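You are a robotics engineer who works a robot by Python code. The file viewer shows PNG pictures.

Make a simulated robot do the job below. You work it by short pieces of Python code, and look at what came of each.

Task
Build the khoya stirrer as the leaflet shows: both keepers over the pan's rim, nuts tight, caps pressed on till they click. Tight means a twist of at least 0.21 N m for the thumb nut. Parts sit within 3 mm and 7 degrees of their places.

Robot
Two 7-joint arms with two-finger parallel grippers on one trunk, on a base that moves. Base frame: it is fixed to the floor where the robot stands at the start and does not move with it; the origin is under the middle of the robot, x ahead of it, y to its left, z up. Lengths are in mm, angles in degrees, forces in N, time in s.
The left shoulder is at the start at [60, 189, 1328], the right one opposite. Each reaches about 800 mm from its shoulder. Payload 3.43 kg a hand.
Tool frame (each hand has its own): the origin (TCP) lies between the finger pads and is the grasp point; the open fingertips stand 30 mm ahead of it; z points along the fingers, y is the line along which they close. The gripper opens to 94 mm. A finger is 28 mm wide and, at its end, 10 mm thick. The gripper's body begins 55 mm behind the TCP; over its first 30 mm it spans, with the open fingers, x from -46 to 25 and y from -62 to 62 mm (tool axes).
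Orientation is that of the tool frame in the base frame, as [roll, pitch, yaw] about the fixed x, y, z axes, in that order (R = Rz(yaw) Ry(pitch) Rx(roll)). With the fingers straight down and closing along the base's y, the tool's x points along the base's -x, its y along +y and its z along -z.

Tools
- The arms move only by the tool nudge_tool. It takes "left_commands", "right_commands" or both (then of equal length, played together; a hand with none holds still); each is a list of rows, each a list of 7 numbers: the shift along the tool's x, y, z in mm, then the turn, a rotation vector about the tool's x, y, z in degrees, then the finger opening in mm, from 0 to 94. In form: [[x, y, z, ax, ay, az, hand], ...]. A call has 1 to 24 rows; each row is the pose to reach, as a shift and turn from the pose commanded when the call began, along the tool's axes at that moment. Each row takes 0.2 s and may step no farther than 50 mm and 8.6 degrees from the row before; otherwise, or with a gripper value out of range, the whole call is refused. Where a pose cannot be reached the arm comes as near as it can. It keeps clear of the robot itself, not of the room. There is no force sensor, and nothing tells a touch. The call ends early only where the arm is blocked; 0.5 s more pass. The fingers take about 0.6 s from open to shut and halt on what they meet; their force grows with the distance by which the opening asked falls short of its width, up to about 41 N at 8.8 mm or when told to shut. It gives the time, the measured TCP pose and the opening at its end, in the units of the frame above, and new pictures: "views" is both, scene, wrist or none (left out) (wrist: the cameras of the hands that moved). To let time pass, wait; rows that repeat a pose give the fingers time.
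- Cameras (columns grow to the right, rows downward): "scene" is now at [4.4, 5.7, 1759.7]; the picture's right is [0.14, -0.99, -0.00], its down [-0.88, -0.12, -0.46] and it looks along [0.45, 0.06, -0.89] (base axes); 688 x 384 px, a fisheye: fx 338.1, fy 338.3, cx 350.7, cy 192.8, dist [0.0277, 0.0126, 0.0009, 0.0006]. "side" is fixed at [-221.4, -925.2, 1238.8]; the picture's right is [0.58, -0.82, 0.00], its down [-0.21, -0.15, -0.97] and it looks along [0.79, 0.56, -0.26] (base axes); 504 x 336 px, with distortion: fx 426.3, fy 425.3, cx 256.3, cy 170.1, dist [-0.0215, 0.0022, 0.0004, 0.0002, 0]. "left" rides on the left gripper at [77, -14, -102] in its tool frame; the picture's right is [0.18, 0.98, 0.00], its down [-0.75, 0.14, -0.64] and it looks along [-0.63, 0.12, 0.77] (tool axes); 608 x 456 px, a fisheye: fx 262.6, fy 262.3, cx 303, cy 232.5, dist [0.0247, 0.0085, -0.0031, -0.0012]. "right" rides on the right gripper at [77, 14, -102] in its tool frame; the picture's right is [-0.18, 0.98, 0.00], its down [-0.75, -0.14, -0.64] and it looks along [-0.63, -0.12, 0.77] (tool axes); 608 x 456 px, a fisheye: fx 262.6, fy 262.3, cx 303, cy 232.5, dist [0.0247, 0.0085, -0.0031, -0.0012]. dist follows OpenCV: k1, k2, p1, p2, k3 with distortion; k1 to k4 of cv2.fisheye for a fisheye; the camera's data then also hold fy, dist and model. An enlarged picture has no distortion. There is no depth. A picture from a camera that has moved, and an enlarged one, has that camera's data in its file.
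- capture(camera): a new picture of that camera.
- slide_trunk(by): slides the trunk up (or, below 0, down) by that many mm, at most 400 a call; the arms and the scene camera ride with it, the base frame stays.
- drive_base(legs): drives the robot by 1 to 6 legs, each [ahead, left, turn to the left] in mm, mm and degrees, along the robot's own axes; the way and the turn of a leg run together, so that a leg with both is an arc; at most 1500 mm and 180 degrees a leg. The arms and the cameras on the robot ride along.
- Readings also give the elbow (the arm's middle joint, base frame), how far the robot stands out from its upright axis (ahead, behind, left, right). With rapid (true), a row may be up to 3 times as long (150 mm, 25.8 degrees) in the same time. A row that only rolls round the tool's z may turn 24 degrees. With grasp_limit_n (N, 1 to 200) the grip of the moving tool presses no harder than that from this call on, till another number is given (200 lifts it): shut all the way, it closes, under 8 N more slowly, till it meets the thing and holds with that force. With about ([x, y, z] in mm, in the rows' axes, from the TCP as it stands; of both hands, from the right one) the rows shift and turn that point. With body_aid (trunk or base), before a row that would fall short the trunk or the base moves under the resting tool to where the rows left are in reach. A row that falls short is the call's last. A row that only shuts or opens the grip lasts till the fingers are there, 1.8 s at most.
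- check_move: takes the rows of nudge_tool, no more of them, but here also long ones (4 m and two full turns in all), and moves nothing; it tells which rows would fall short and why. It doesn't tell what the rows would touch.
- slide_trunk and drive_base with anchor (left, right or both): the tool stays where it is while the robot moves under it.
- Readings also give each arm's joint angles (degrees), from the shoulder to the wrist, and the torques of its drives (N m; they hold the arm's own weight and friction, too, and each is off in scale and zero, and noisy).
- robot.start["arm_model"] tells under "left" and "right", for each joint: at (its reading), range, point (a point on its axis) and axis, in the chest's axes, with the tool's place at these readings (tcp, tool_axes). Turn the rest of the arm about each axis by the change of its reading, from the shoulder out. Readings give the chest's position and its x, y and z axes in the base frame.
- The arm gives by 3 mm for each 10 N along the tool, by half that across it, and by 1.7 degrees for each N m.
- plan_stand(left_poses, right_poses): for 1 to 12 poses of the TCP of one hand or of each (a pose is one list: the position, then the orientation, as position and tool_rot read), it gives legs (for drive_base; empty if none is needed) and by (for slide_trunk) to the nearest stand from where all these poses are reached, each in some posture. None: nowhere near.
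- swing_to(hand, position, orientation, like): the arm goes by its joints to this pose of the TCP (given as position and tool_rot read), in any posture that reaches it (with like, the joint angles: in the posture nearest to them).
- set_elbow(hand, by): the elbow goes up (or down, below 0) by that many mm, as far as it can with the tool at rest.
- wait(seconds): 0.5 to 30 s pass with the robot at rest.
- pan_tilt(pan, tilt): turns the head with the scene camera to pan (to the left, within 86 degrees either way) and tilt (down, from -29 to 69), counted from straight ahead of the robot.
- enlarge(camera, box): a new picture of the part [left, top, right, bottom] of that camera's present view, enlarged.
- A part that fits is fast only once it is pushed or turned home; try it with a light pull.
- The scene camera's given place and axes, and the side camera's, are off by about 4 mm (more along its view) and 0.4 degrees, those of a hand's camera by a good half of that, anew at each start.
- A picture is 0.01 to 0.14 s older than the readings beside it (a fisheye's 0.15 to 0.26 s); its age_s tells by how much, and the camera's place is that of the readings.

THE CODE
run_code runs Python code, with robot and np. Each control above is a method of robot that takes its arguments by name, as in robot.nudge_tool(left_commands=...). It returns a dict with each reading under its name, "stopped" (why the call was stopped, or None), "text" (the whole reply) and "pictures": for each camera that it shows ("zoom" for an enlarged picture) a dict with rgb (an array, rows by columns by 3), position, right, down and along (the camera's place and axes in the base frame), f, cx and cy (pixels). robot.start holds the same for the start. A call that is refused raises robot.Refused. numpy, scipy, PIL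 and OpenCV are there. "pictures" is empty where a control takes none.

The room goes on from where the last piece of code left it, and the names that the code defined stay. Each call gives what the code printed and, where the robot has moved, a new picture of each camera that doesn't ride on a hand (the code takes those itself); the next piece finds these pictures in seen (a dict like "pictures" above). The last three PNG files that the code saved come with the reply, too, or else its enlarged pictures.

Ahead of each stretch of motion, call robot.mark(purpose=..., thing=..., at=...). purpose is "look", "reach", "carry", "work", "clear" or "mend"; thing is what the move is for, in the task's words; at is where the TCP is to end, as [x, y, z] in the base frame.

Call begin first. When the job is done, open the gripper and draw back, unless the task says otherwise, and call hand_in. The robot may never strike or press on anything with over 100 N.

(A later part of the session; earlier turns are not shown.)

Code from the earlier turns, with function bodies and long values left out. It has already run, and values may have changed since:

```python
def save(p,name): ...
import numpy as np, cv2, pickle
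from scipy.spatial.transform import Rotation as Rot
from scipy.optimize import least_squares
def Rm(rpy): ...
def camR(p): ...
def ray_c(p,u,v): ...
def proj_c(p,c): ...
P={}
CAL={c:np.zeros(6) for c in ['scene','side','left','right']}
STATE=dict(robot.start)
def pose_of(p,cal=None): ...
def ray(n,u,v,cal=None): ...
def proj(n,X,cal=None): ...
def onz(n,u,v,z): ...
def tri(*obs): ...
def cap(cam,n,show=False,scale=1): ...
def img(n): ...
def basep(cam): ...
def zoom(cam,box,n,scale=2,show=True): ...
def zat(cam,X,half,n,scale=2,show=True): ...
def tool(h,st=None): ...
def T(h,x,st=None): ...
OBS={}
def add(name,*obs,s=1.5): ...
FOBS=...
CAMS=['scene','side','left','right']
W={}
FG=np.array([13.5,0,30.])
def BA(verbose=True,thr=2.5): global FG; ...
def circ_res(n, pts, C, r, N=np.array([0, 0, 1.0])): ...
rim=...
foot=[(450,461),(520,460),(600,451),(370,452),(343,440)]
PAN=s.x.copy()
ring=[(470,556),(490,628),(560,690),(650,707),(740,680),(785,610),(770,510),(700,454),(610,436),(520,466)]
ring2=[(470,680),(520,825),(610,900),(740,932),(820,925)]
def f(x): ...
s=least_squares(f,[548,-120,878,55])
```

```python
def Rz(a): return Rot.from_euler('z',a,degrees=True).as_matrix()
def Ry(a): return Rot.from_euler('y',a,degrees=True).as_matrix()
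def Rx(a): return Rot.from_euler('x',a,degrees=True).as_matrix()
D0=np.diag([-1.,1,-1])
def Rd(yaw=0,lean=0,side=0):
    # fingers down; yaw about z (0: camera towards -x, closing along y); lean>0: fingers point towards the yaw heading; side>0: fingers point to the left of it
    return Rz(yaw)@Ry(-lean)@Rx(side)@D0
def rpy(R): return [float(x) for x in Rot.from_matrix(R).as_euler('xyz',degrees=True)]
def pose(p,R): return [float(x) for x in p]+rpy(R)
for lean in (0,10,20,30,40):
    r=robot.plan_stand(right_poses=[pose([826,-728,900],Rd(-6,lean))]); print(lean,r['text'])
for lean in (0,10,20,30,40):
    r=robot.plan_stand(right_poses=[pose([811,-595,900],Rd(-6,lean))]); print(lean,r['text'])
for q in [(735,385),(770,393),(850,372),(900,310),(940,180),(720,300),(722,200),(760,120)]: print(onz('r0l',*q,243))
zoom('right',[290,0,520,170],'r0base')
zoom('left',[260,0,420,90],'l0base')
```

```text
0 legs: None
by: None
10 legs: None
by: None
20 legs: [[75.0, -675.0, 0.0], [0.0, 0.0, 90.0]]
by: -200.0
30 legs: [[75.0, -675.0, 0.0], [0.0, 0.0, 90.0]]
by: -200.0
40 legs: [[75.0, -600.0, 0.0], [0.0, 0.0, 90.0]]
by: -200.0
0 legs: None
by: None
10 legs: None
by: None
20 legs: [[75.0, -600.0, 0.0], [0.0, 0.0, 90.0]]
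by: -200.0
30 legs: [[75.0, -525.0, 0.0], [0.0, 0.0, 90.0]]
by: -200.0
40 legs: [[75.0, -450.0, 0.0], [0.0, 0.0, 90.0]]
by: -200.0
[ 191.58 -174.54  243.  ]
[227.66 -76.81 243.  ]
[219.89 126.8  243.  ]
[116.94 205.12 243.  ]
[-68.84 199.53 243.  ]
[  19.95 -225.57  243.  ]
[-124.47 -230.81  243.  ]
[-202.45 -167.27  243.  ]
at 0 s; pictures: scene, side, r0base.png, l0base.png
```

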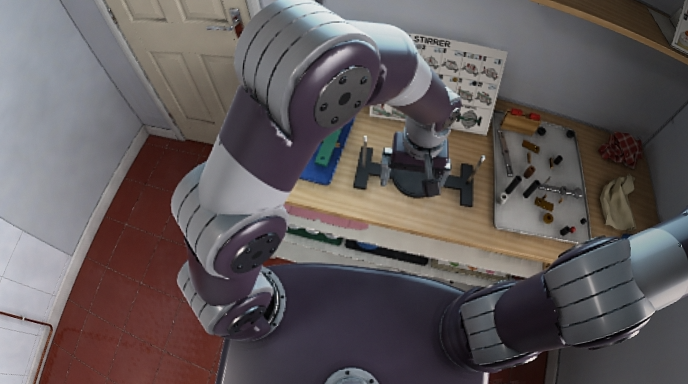

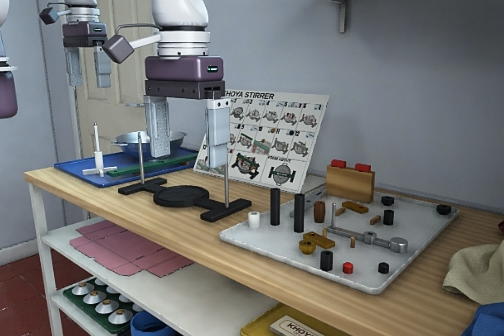

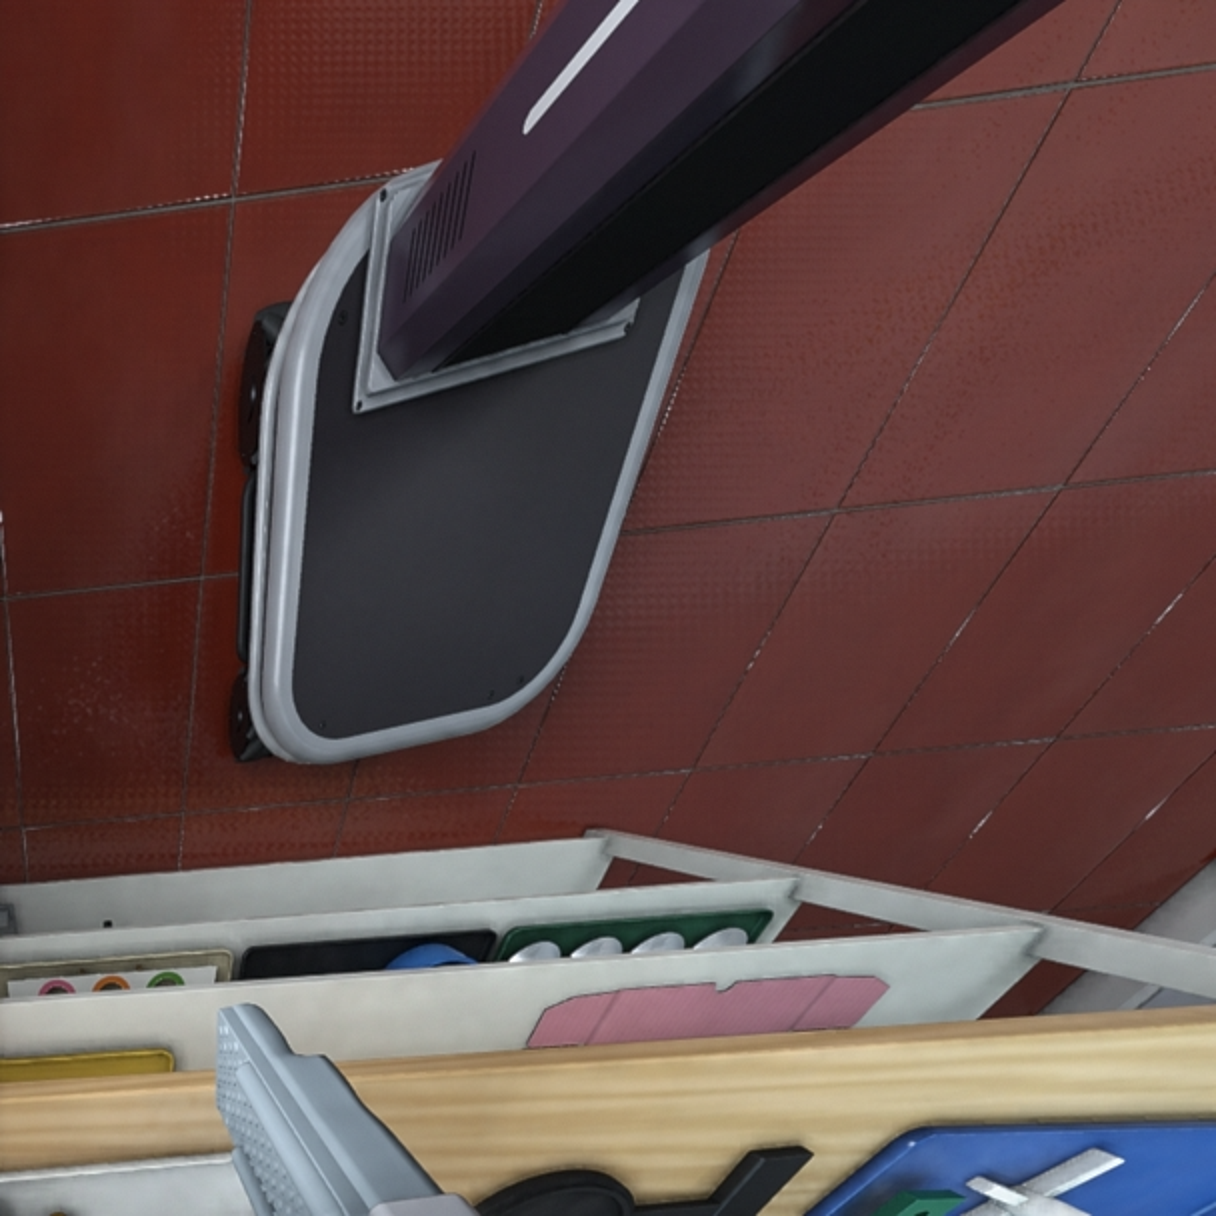

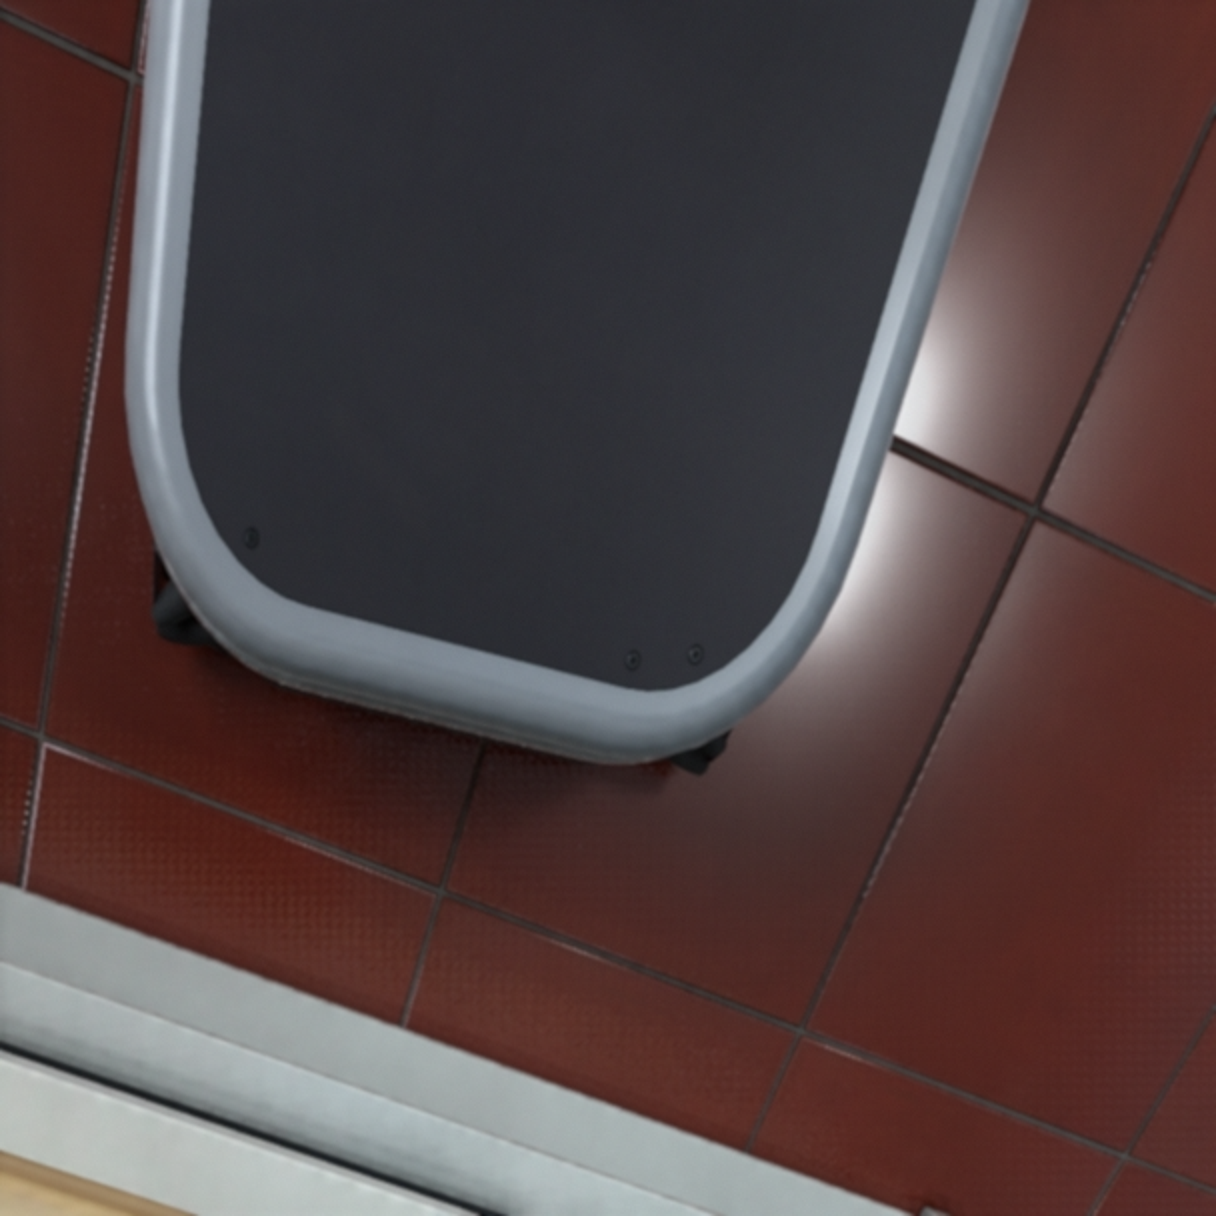

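```python
def line3(a,b):
    ns=[];ds=[]
    for n,p,q in (a,b):
        o,d1=ray(n,*p);_,d2=ray(n,*q);N=np.cross(d1,d2);N/=np.linalg.norm(N);ns.append(N);ds.append(N@o)
    d=np.cross(*ns);d/=np.linalg.norm(d)
    X=np.linalg.solve(np.array(ns+[[0,1,0]]),np.array(ds+[0]));return X,d
print('low shelf',line3(('r0base',(0,882),(590,838)),('l0base',(0,885),(750,1148))))
print('2nd shelf',line3(('r0base',(0,941),(790,880)),('l0base',(0,963),(700,1210))))
print('leg',onz('r0base',587,831,0),onz('r0base',600,829,0))
print('wheels',onz('l0base',165,638,60),onz('l0base',700,772,60),onz('r0base',238,760,60))
print('scr1',tri(('s0r',497,73),('h0r',355,173)),'scr2',tri(('s0r',594,88),('h0r',529,200)))
print('rack',tri(('s0r',448,92),('h0r',266,208)),tri(('s0r',630,122),('h0r',583,257)),onz('h0r',195,343,862),onz('h0r',483,390,862))
AM=robot.start['arm_model']
def FK(h,q):
    m=AM[h]; R=np.eye(3); t=np.zeros(3)
    for p,a,d in zip(m['point'],m['axis'],np.array(q)-m['at']):
        a=np.array(a)/np.linalg.norm(a); Ri=Rot.from_rotvec(a*d,degrees=True).as_matrix(); p=np.array(p)
        t=t+R@(p-Ri@p); R=R@Ri
    return R@np.array(m['tcp'])+t, R@np.array(m['tool_axes']).T
def IK(h,X,R,stand,zc,q0=None,marg=1.5):
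    Rb=Rz(stand[2]); x=Rb.T@(np.array(X)-[stand[0],stand[1],zc]); Rr=Rb.T@R
    rg=np.array(AM[h]['range']); best=None
    az=np.degrees(np.arctan2(x[1]-(189 if h=='left' else -189),x[0]-60))*(1 if h=='left' else -1)
    for q7 in ((0,120,-120) if q0 is None else (0,)):
        qs=np.clip([az,60,10,70,0,40,q7] if q0 is None else q0,rg[:,0]+marg+.1,rg[:,1]-marg-.1)
        def f(q):
            p,Rq=FK(h,q); return np.r_[p-x,Rot.from_matrix(Rq.T@Rr).as_rotvec(degrees=True)*4]
        s=least_squares(f,qs,bounds=(rg[:,0]+marg,rg[:,1]-marg),max_nfev=60)
        e=np.linalg.norm(s.fun)
        if best is None or e<best[0]: best=(e,s.x)
        if e<.5: break
    return best
U=np.array([np.cos(np.radians(-6.4)),np.sin(np.radians(-6.4)),0]);V=np.array([-U[1],U[0],0])
def stand(u,v,hd=-6.4): p=u*U+v*V; return (p[0],p[1],hd)
def minlean(h,X,st,zc,yaw=None):
    sh=np.array([st[0],st[1],0])+Rz(st[2])@[60,189 if h=='left' else -189,0]
    az=np.degrees(np.arctan2(X[1]-sh[1],X[0]-sh[0])) if yaw is None else yaw
    for l in range(0,61,5):
        if IK(h,X,Rd(az,l),st,zc)[0]<1: return l
for zc in (1250,1150,1050):
    print(zc,[minlean('right',X,stand(140,v),zc) for X,v in (([692,-433,893],-120),([728,-558,890],-120),([687,-640,905],-120),([815,-470,960],-120),([815,-520,960],-120),([795,-595,895],-310),([810,-728,895],-440))])
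```

```text
low shelf (array([398.65,   0.  ,  36.03]), array([0.08, 0.98, 0.2 ]))
2nd shelf (array([397.97,   0.  , 401.1 ]), array([0.1 , 0.99, 0.03]))
leg [452.37 494.96   0.  ] [453.36 517.98   0.  ]
wheels [ 217.68 -183.25   60.  ] [216.76 185.13  60.  ] [ 212.78 -184.4    60.  ]
scr1 (array([ 814.1 , -456.94,  958.67]), array([2.11, 2.11])) scr2 (array([ 808.56, -527.07,  959.33]), array([1.77, 1.77]))
rack (array([ 804.42, -426.21,  943.21]), array([2.25, 2.25])) (array([ 796.26, -556.33,  943.45]), array([1.09, 1.09])) [ 800.92 -431.99  862.  ] [ 791.35 -557.54  862.  ]
1250 [0, 15, 10, 25, 30, 30, 40]
1150 [0, 10, 10, 25, 25, 20, 30]
1050 [5, 15, 15, 30, 30, 25, 30]
at 0 s; pictures: none, as the robot has not moved
```

```python
from scipy.spatial.transform import Slerp
CMD={}; GRIP={'left':94.,'right':94.}; LOG=[]
def upd(r,reset=()):
    for k,v in r.items():
        if k not in('pictures','text'): STATE[k]=v
    for h in reset: CMD[h]=tool(h)
    LOG.append({k:v for k,v in r.items() if k!='pictures'})
for h in('left','right'): CMD[h]=tool(h)
def rep(h):
    o,R=tool(h); e=o-CMD[h][0]; a=Rot.from_matrix(R@CMD[h][1].T).as_rotvec(degrees=True)
    print(h,'t=%.1f'%STATE['time'],'pos',o,'rot',STATE[h+'_tool_rot'],'grip',STATE[h+'_grip_width'],'err',e,a,'stopped',STATE['stopped'])
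    print('   q',STATE[h+'_joint angles'],'tq',STATE[h+'_joint torques'],'chest',STATE['chest position'])
def dense(h,wps,blend):
    # wps: (pos,R,grip); None keeps the last. corners are rounded
    pts=[(CMD[h][0],CMD[h][1],GRIP[h])]
    for w in wps:
        w=list(w)+[None]*(3-len(w)); l=pts[-1]
        pts.append((l[0] if w[0] is None else np.array(w[0],float),l[1] if w[1] is None else w[1],l[2] if w[2] is None else float(w[2])))
    sl=Slerp(np.arange(len(pts)),Rot.from_matrix([p[1] for p in pts])); Pp=np.array([p[0] for p in pts]); G=np.array([p[2] for p in pts])
    s=np.linspace(0,len(pts)-1,400*(len(pts)-1)+1); X=np.stack([np.interp(s,np.arange(len(pts)),Pp[:,i]) for i in range(3)],1)
    L=np.linalg.norm(np.diff(Pp,axis=0),axis=1)
    for i in range(1,len(pts)-1):
        if min(L[i-1],L[i])<1 or blend<=0: continue
        b=min(blend,.5*L[i-1],.5*L[i]); a0=i-b/L[i-1]; a1=i+b/L[i]; m=(s>=a0)&(s<=a1)
        t=np.where(s[m]<i,.5*(s[m]-a0)/(i-a0),.5+.5*(s[m]-i)/(a1-i))[:,None]
        A=Pp[i]+(Pp[i-1]-Pp[i])*b/L[i-1];B=Pp[i]+(Pp[i+1]-Pp[i])*b/L[i]
        X[m]=(1-t)**2*A+2*t*(1-t)*Pp[i]+t*t*B
    return X,sl(s),np.interp(s,np.arange(len(pts)),G)
def sample(h,wps,v=42,w=8,blend=35,n=None,ease=True):
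    X,Rs,G=dense(h,wps,blend)
    dr=(Rs[:-1].inv()*Rs[1:]).as_rotvec(degrees=True)
    pure=np.linalg.norm(dr[:,:2],axis=1)<1e-4
    c=np.r_[0,np.cumsum(np.maximum.reduce([np.linalg.norm(np.diff(X,axis=0),axis=1)/v,np.linalg.norm(dr,axis=1)/w,np.abs(np.diff(G))/30,np.full(len(dr),1e-9)]))]
    tot=c[-1]; N=n or max(1,int(np.ceil(tot+(1.5 if ease and tot>1.2 else 0))))
    wt=np.ones(N)
    if ease and N>=4: wt[0]=.5;wt[-1]=.3;wt[-2]=.7
    elif ease and N==3: wt[:]=[.7,1,.45]
    k=np.cumsum(wt)/wt.sum()*tot; idx=np.clip(np.searchsorted(c,k-1e-9),0,len(X)-1); idx[-1]=len(X)-1
    return [(X[i],Rs[int(i)].as_matrix(),G[i]) for i in idx]
def rows_of(h,ps):
    o,R=CMD[h]; return [[float(a) for a in np.r_[R.T@(p-o),Rot.from_matrix(R.T@Q).as_rotvec(degrees=True),np.clip(g,0,94)]] for p,Q,g in ps]
def play(seqs,**kw):
    N=len(next(iter(seqs.values()))); i=0; nch=int(np.ceil(N/24)); ch=int(np.ceil(N/nch))
    while i<N:
        part={h:ps[i:i+ch] for h,ps in seqs.items()}
        r=robot.nudge_tool(views='none',**{h+'_commands':rows_of(h,ps) for h,ps in part.items()},**kw); upd(r)
        for h,ps in part.items(): CMD[h]=(ps[-1][0].copy(),ps[-1][1].copy()); GRIP[h]=ps[-1][2]
        if r['stopped']:
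            print('STOPPED',r['text'])
            for h in part: CMD[h]=tool(h)
            return False
        i+=ch
    return True
def check(h,ps):
    k=int(np.ceil(len(ps)/24)); q=ps[::-1][::k][::-1]
    r=robot.check_move(**{h+'_commands':rows_of(h,q)}); return r
def go(h,wps,v=42,w=8,blend=35,quiet=False,**kw):
    ps=sample(h,wps,v,w,blend); ok=play({h:ps},**kw)
    if not quiet: rep(h)
    return ok
def grip(h,g,**kw):
    ok=play({h:[(CMD[h][0],CMD[h][1],g)]},**kw); rep(h); return ok
def mark(p,t,at=None): robot.mark(purpose=p,thing=t,at=[float(x) for x in at])
ST=stand(145,-120); print(ST)
pc=np.array([PAN[0],PAN[1],0]); az=35
e=np.array([np.cos(np.radians(az)),np.sin(np.radians(az)),0])
for zc in (1328,1280,1250):
  for X in (pc-124*e+[0,0,945],pc-140*e+[0,0,1030],pc-124*e+[0,0,1130],np.array([546,-120,1130])-124*e,np.array([546,-120,960])-124*e):
    print(zc,X,IK('left',X,Rd(az-90,0,22),ST,zc))
print('bin',[onz('r0l',u,v,0) for u,v in ((505,165),(470,250))])
print(check('left',sample('left',[(CMD['left'][0]+[50,0,0],)]))['text'])
```

```text
(np.float64(130.72007641352744), np.float64(-135.41514546918876), -6.4)
1328 [721.38 237.92 945.  ] (np.float64(1.2412895948635043e-07), array([ 24.51,  73.88,   8.59,  69.83, -44.27,   9.11, -30.4 ]))
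1328 [ 708.27  228.74 1030.  ] (np.float64(1.4035548222327192e-07), array([ 23.9 ,  61.57,   2.34,  87.95, -43.13,   9.62, -31.01]))
1328 [ 721.38  237.92 1130.  ] (np.float64(6.105431056711125e-11), array([ 24.47,  36.23,  31.16,  67.14, -15.15,  25.09, -60.5 ]))
1328 [ 444.43 -191.12 1130.  ] (np.float64(1.618953049372944e-07), array([-52.5 ,  22.25,  24.46, 111.86, -45.8 ,  31.46,  45.47]))
1328 [ 444.43 -191.12  960.  ] (np.float64(8.585909553722232e-08), array([-52.49,  46.11,  39.15,  90.45, -75.61,  22.72,  78.65]))
1280 [721.38 237.92 945.  ] (np.float64(1.7777217716269678e-07), array([ 24.5 ,  62.64,  15.95,  70.85, -34.22,  11.34, -40.6 ]))
1280 [ 708.27  228.74 1030.  ] (np.float64(8.91321835862041e-08), array([ 23.89,  50.28,  11.09,  85.32, -28.54,  13.85, -45.9 ]))
1280 [ 721.38  237.92 1130.  ] (np.float64(2.6920291799838765e-08), array([ 24.46,  51.93, -13.62,  95.14, -14.58,  26.14, -61.12]))
1280 [ 444.43 -191.12 1130.  ] (np.float64(6.486935878803318e-08), array([-52.5 ,  32.07,  -8.6 , 130.14, -40.62,  35.08,  39.28]))
1280 [ 444.43 -191.12  960.  ] (np.float64(2.9889343801021006e-09), array([-52.49,  43.14,  27.65, 103.71, -72.81,  23.06,  75.61]))
1250 [721.38 237.92 945.  ] (np.float64(3.969816909351345e-08), array([ 24.49,  68.54,  -6.23,  87.38, -34.97,  11.13, -39.83]))
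1250 [ 708.27  228.74 1030.  ] (np.float64(5.0203015403336765e-08), array([ 23.89,  41.77,  20.22,  80.15, -21.76,  17.98, -52.94]))
1250 [ 721.38  237.92 1130.  ] (np.float64(9.62504286175971e-11), array([ 24.45,  25.53,  36.31,  60.99, -10.75,  36.5 , -65.58]))
1250 [ 444.43 -191.12 1130.  ] (np.float64(3.9615422003362707e-07), array([-52.5 ,  22.08,   1.71, 123.54, -35.57,  40.03,  32.92]))
1250 [ 444.43 -191.12  960.  ] (np.float64(4.849666267234141e-08), array([-52.49,  26.23,  47.4 ,  92.58, -56.56,  26.64,  57.75]))
bin [array([-328.47, -688.44,    0.  ]), array([-221.73, -837.6 ,    0.  ])]
every row is in reach
at 0 s; pictures: scene, side
```

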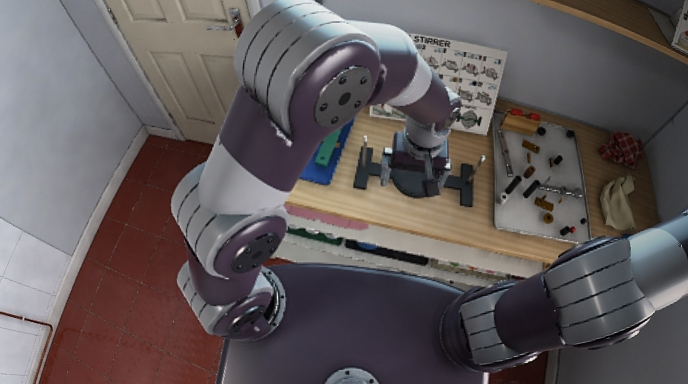

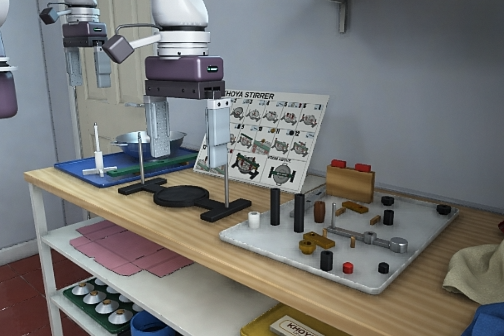

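```python
def drive_to(st):
    x,y,hd=STATE['robot x, y, heading']; th=st[2]-hd
    d=Rz(-(hd+th/2))@np.array([st[0]-x,st[1]-y,0])
    r=robot.drive_base(legs=[[float(d[0]),float(d[1]),float(th)]]); upd(r,('left','right')); print(r['text'])
ST=stand(140,-120)
mark('reach','pan',[470,-240,1202])
drive_to(ST)
```

```text
time: 2.0
left_position: [464.9, -236.0, 1202.9]
left_tool_rot: [179.9, -0.1, 173.5]
left_grip_width: 94.0
left_joint angles: [-41.6, 24.8, 6.0, 108.6, 0.0, 40.7, 41.6]
left_joint torques: [0.23, -8.87, -8.82, -3.95, 0.02, -0.01, 0.09]
left_elbow: [330.9, -82.8, 1590.9]
right_position: [240.6, -675.9, 1131.0]
right_tool_rot: [179.7, -0.2, 173.5]
right_grip_width: 93.7
right_joint angles: [71.6, 13.5, 39.7, 95.0, -0.1, 31.9, -71.5]
right_joint torques: [0.96, -12.45, -7.65, -3.65, -0.11, -0.19, 0.0]
right_elbow: [204.0, -505.5, 1548.2]
trunk travel left (down, up): [-900.0, 90.0]
robot x, y, heading: [126.9, -131.5, -6.3]
stands out: [401.0, 247.0, 278.0, 593.0]
chest position: [129.7, -133.5, 1326.6]
chest axes: [[0.9935, -0.1135, -0.0016], [0.1135, 0.9935, 0.0031], [0.0012, -0.0032, 1.0]]
head pan, tilt: [7.8, 62.9]
at 2 s; pictures: scene, side
```

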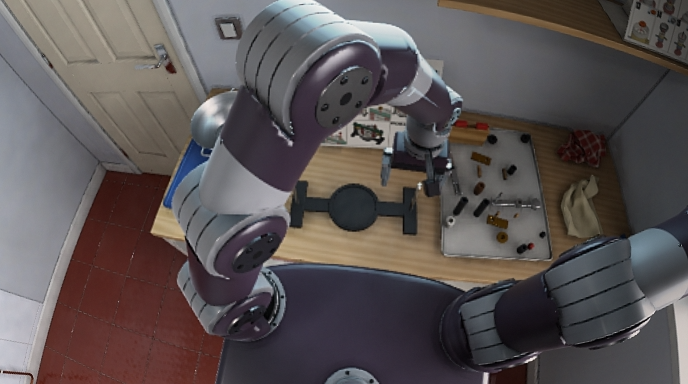

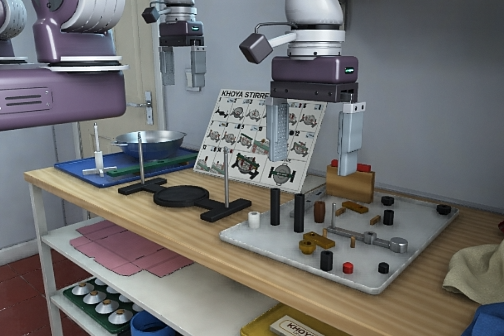

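```python
zoom('side',[200,88,284,144],'a')
zoom('side',[190,125,274,181],'b')
zoom('scene',[615,0,688,65],'c',scale=1)
```

```text
at 2 s; pictures: a.png, b.png, c.png
```

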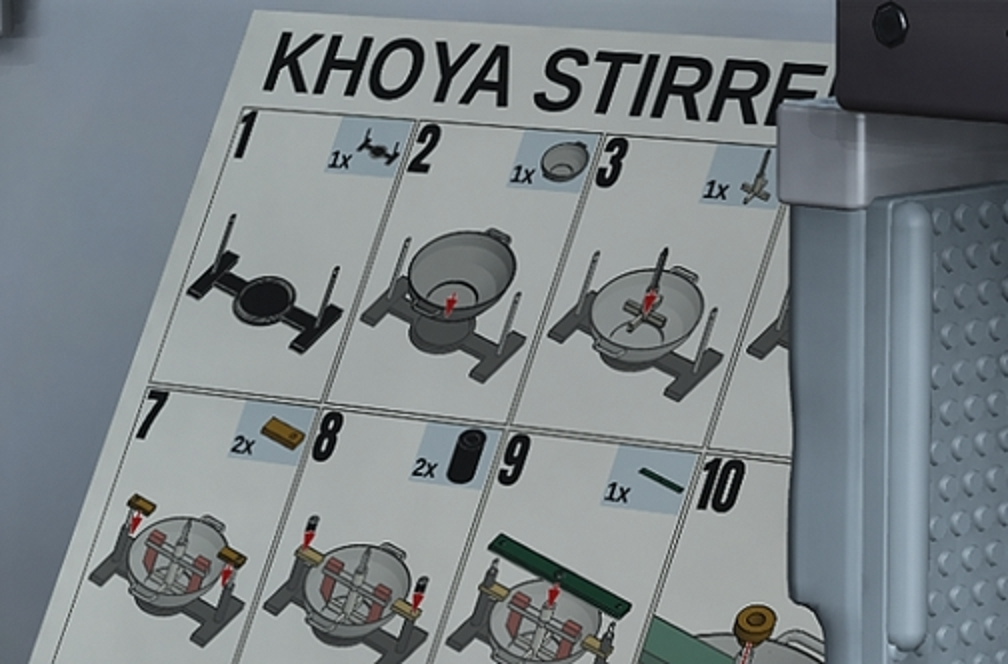

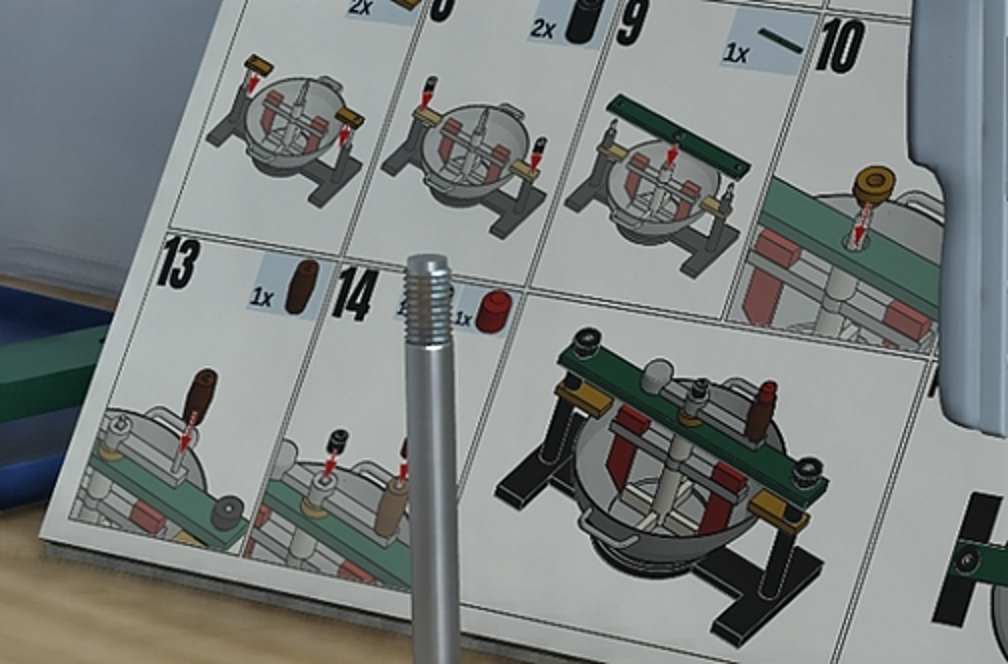

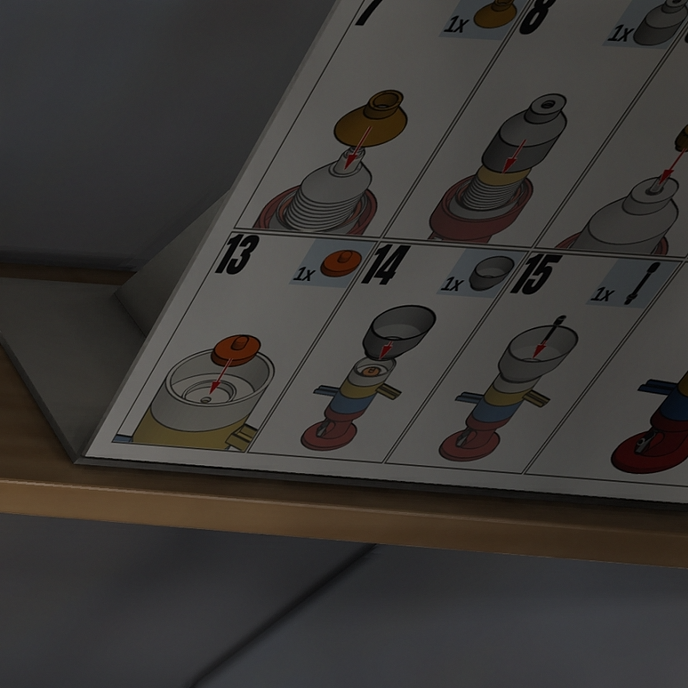

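```python
zoom('scene',[290,150,430,250],'h1b')
zoom('side',[105,120,195,180],'s1pan')
zoom('side',[165,140,255,225],'s1b')
```

```text
at 2 s; pictures: h1b.png, s1pan.png, s1b.png
```

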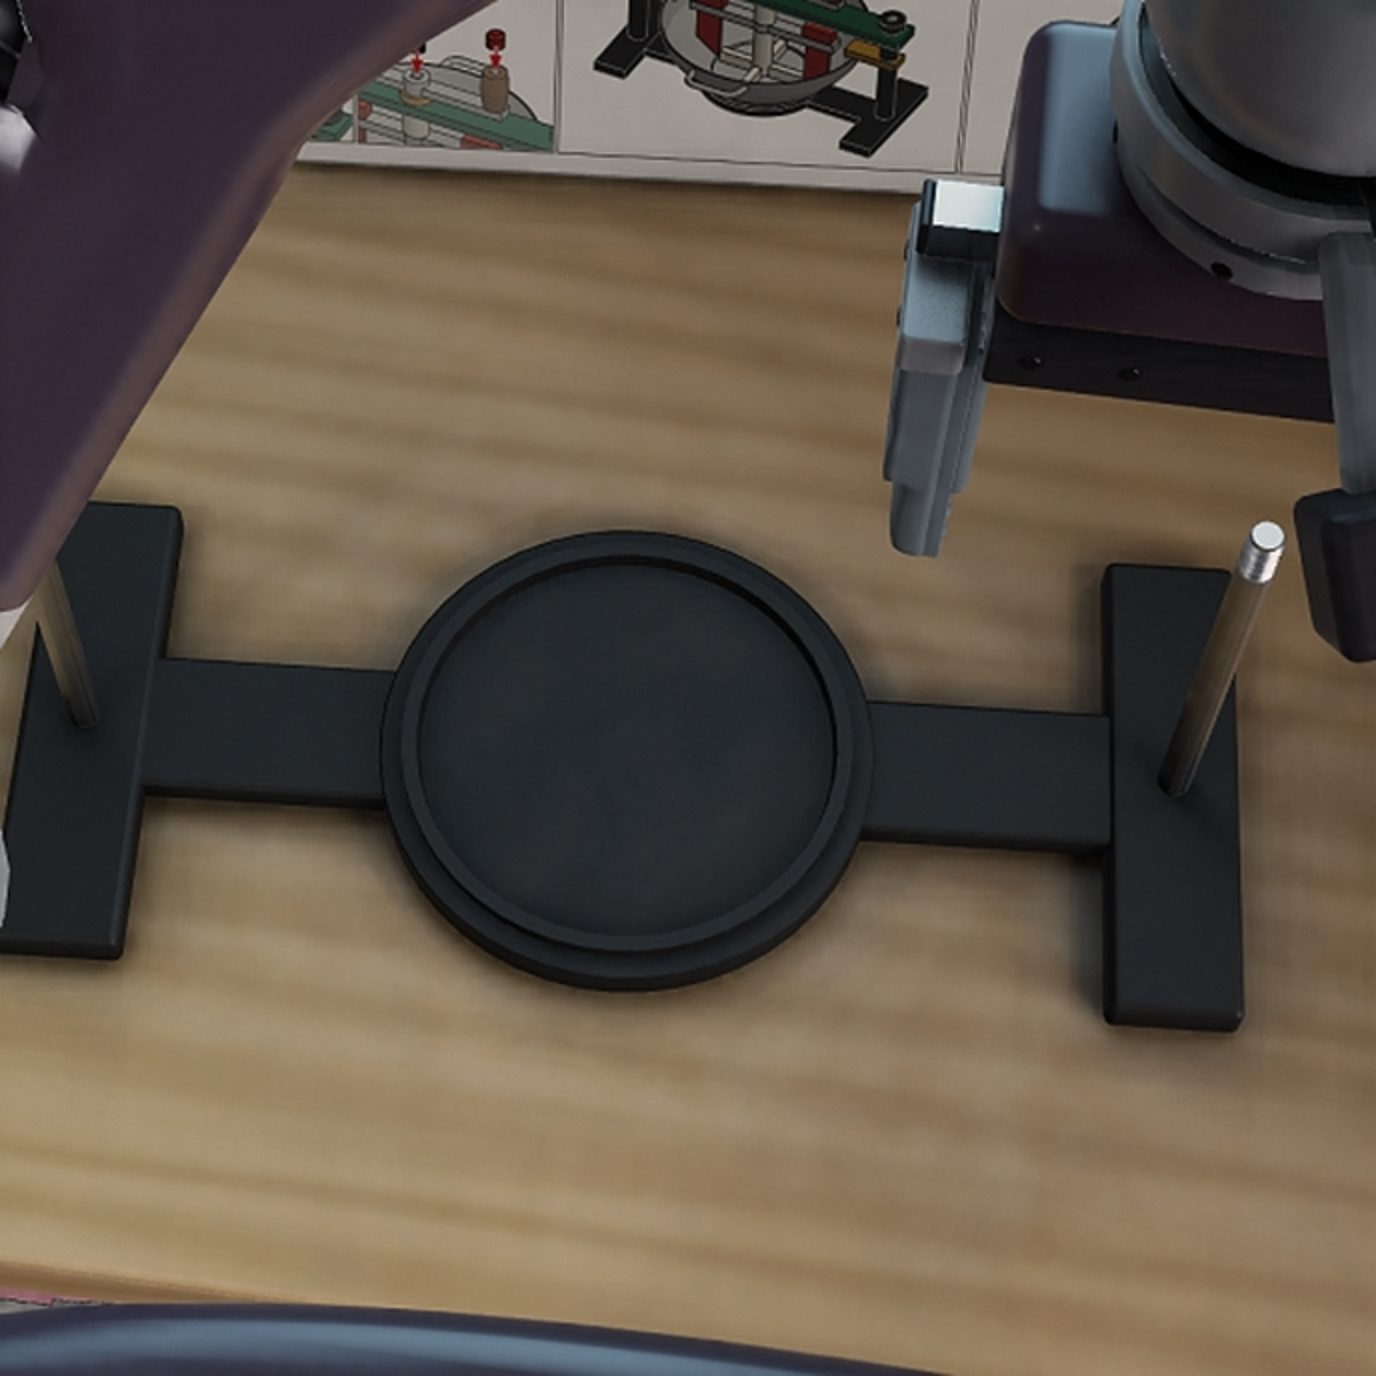

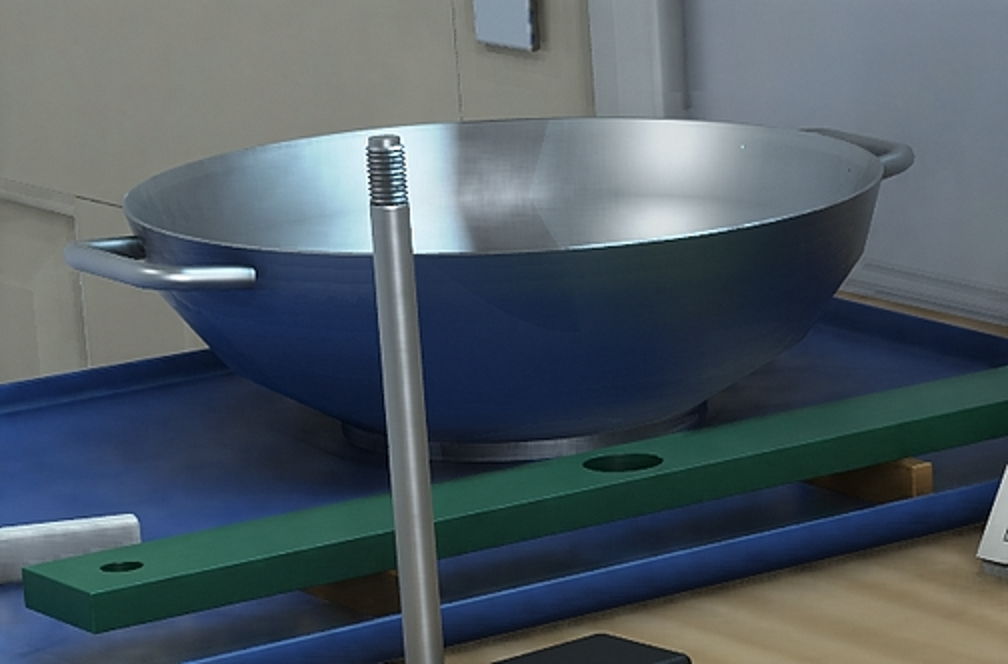

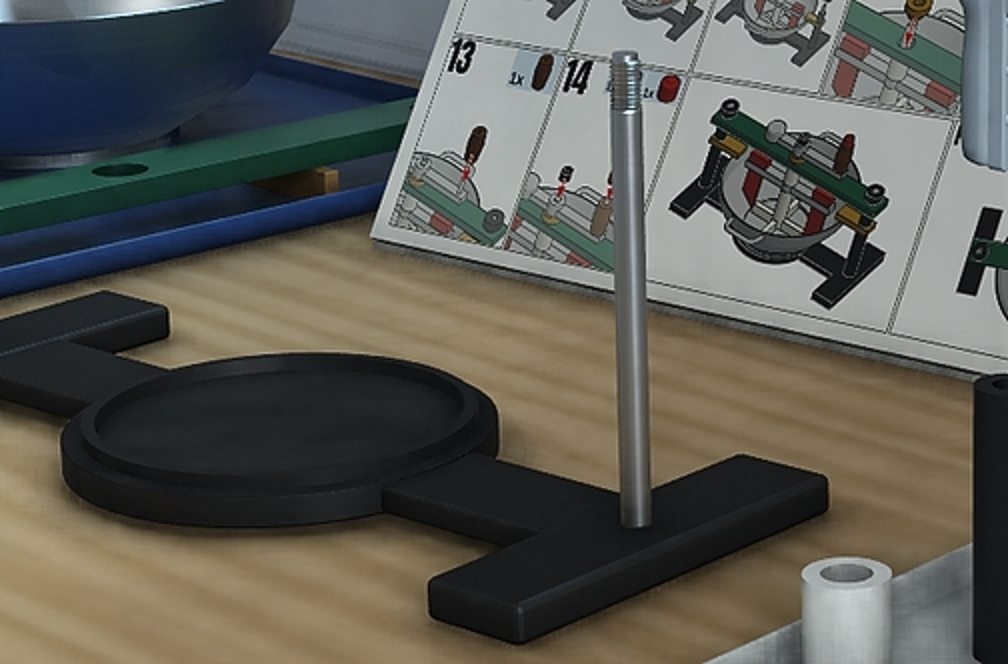

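```python
zoom('scene',[440,135,555,260],'h1r')
zat('side',T('right',[0,0,10]),62,'s1rf')
zat('side',T('left',[0,0,5]),42,'s1lf')
for n,h in (('s1rf','right'),('s1lf','left'),('h1b','left')):
    print(n,proj(n,T(h,[[13.7,48,29.8],[-13.7,48,29.8],[13.7,-48,29.8],[-13.7,-48,29.8]])))
for k in W: print(k,proj('h1r',W[k]).round())
```

```text
s1rf [[211.12 418.97]
 [313.71 389.47]
 [717.09 525.54]
 [812.72 488.45]]
s1lf [[299.65 466.05]
 [414.17 458.38]
 [622.75 488.37]
 [738.09 479.71]]
h1b [[ 938.05  549.68]
 [ 949.45  436.65]
 [1405.06  605.53]
 [1407.93  490.46]]
studL [-1480.   483.]
studR [-214.  564.]
br_c [-1677.   247.]
br_n [-1836.   700.]
bush [ 693. 1096.]
sp1 [ 955. 1217.]
slv1 [254. 716.]
slv2 [491. 735.]
white [112. 913.]
crank [889. 736.]
crankpin [670. 648.]
grip [440. 562.]
nut1 [586.  79.]
nut2 [976.  51.]
sp2 [817. 379.]
k1 [566. 912.]
k2 [506. 302.]
arm [133. 386.]
at 2 s; pictures: h1r.png, s1rf.png, s1lf.png
```

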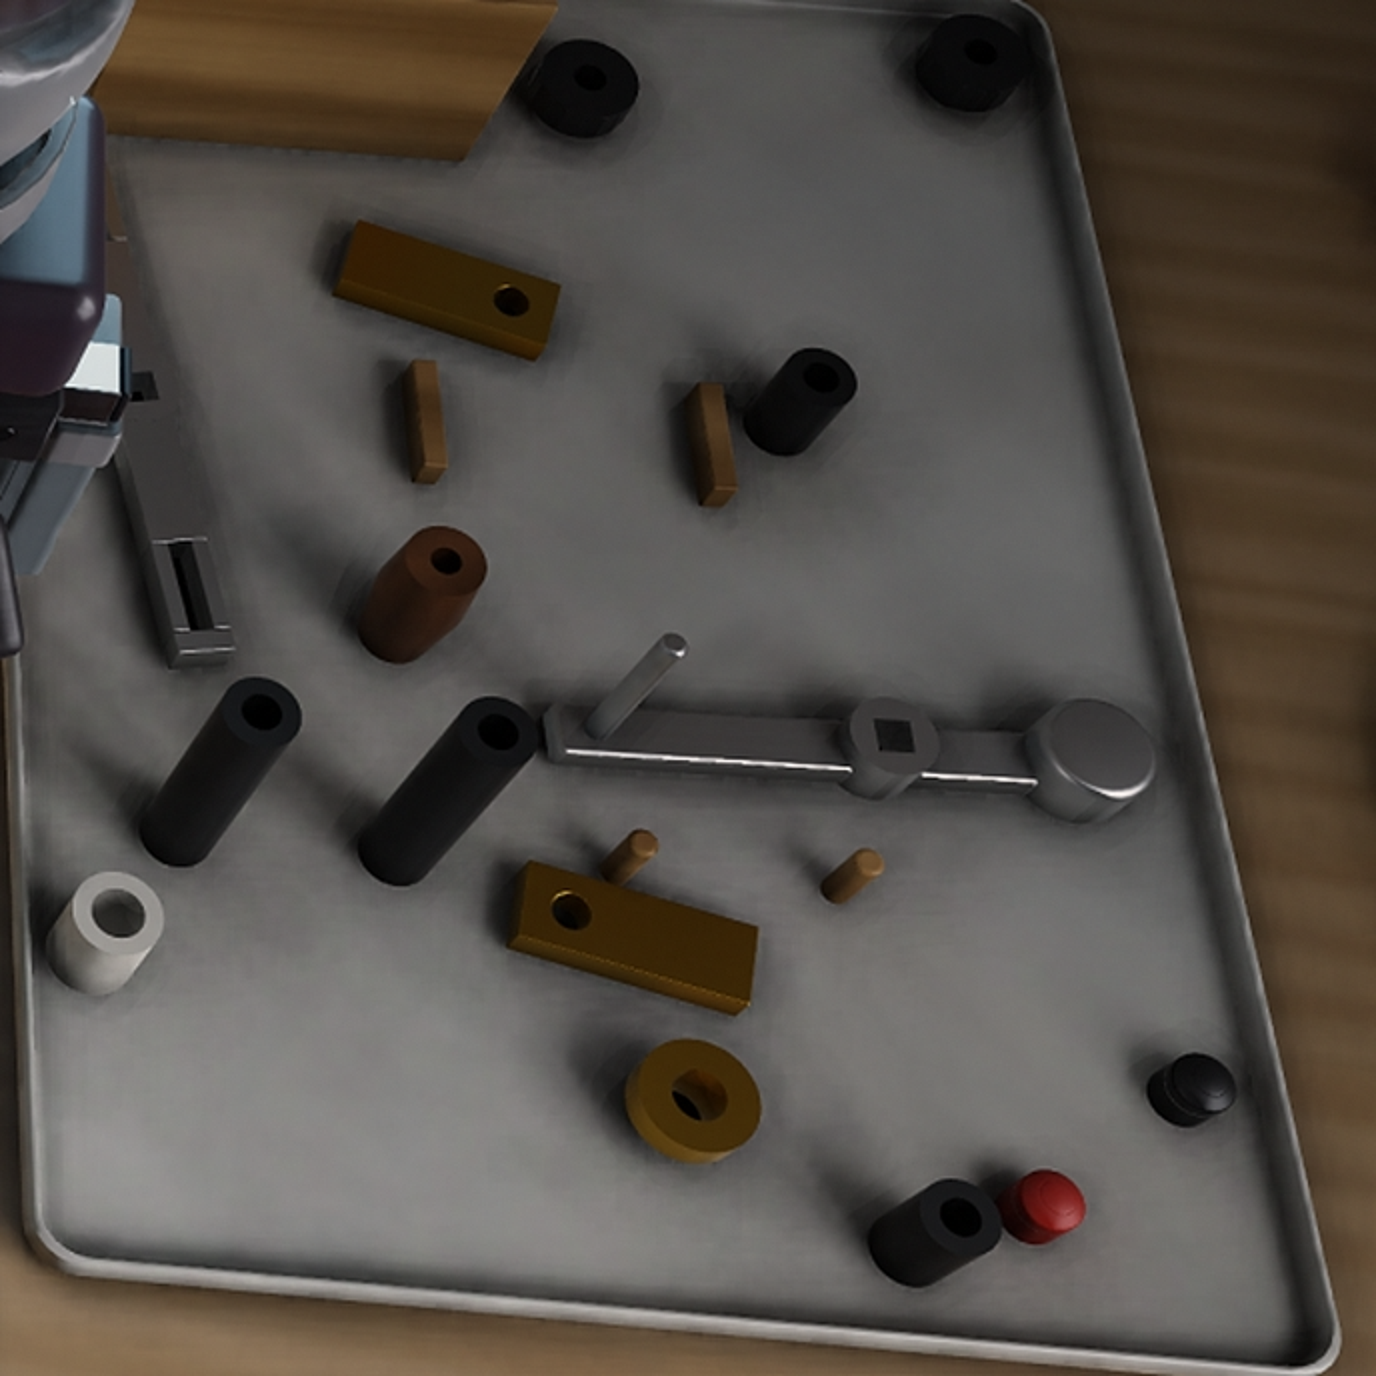

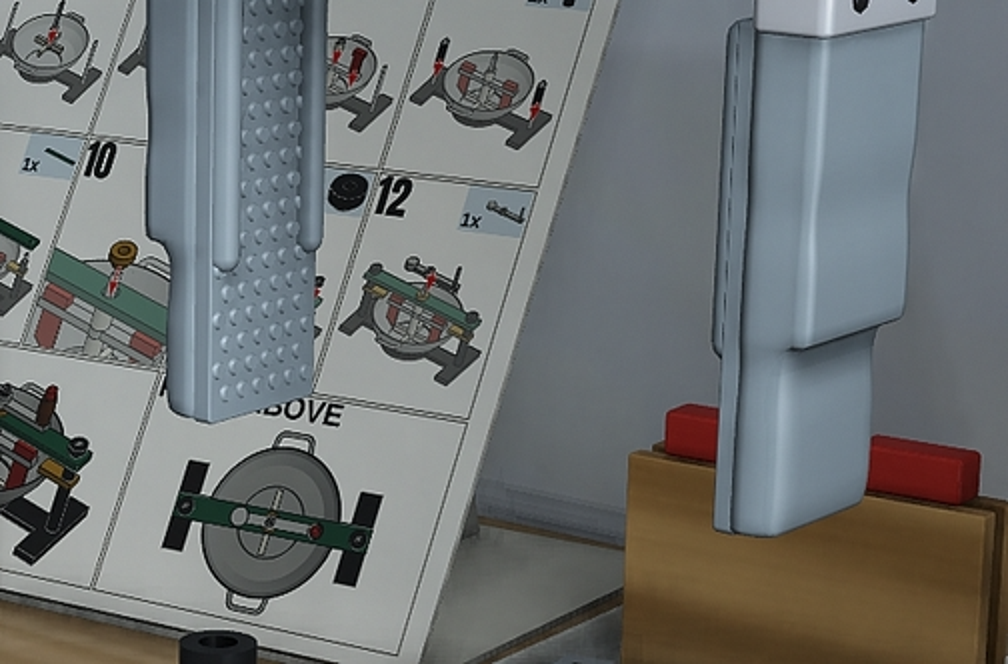

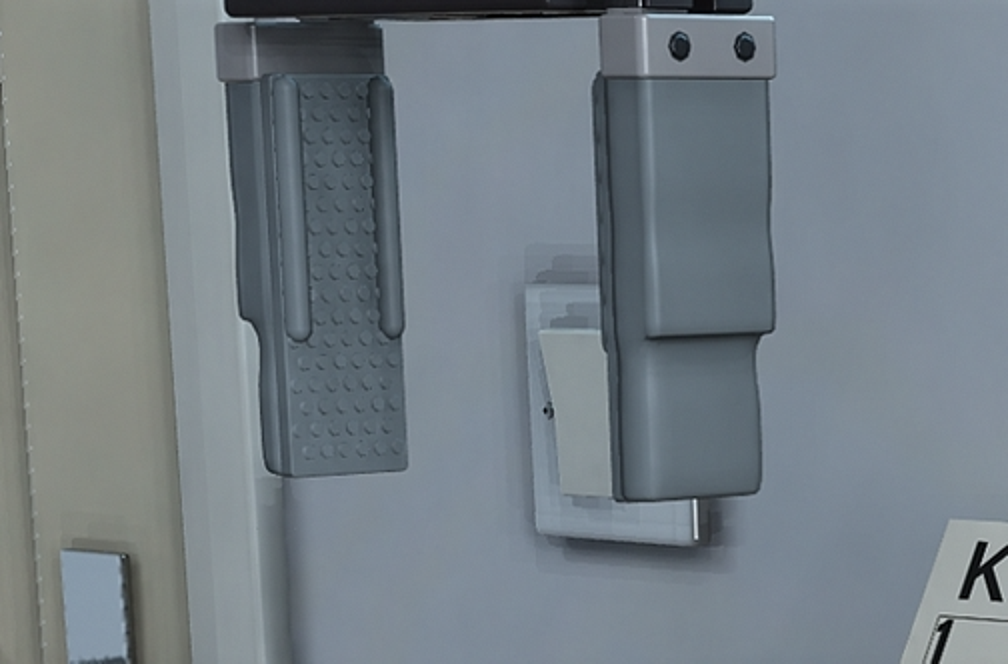

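```python
cap('left','l1',True,2); cap('right','r1',True,2)
```

```text
at 2 s; pictures: l1.png, r1.png
```

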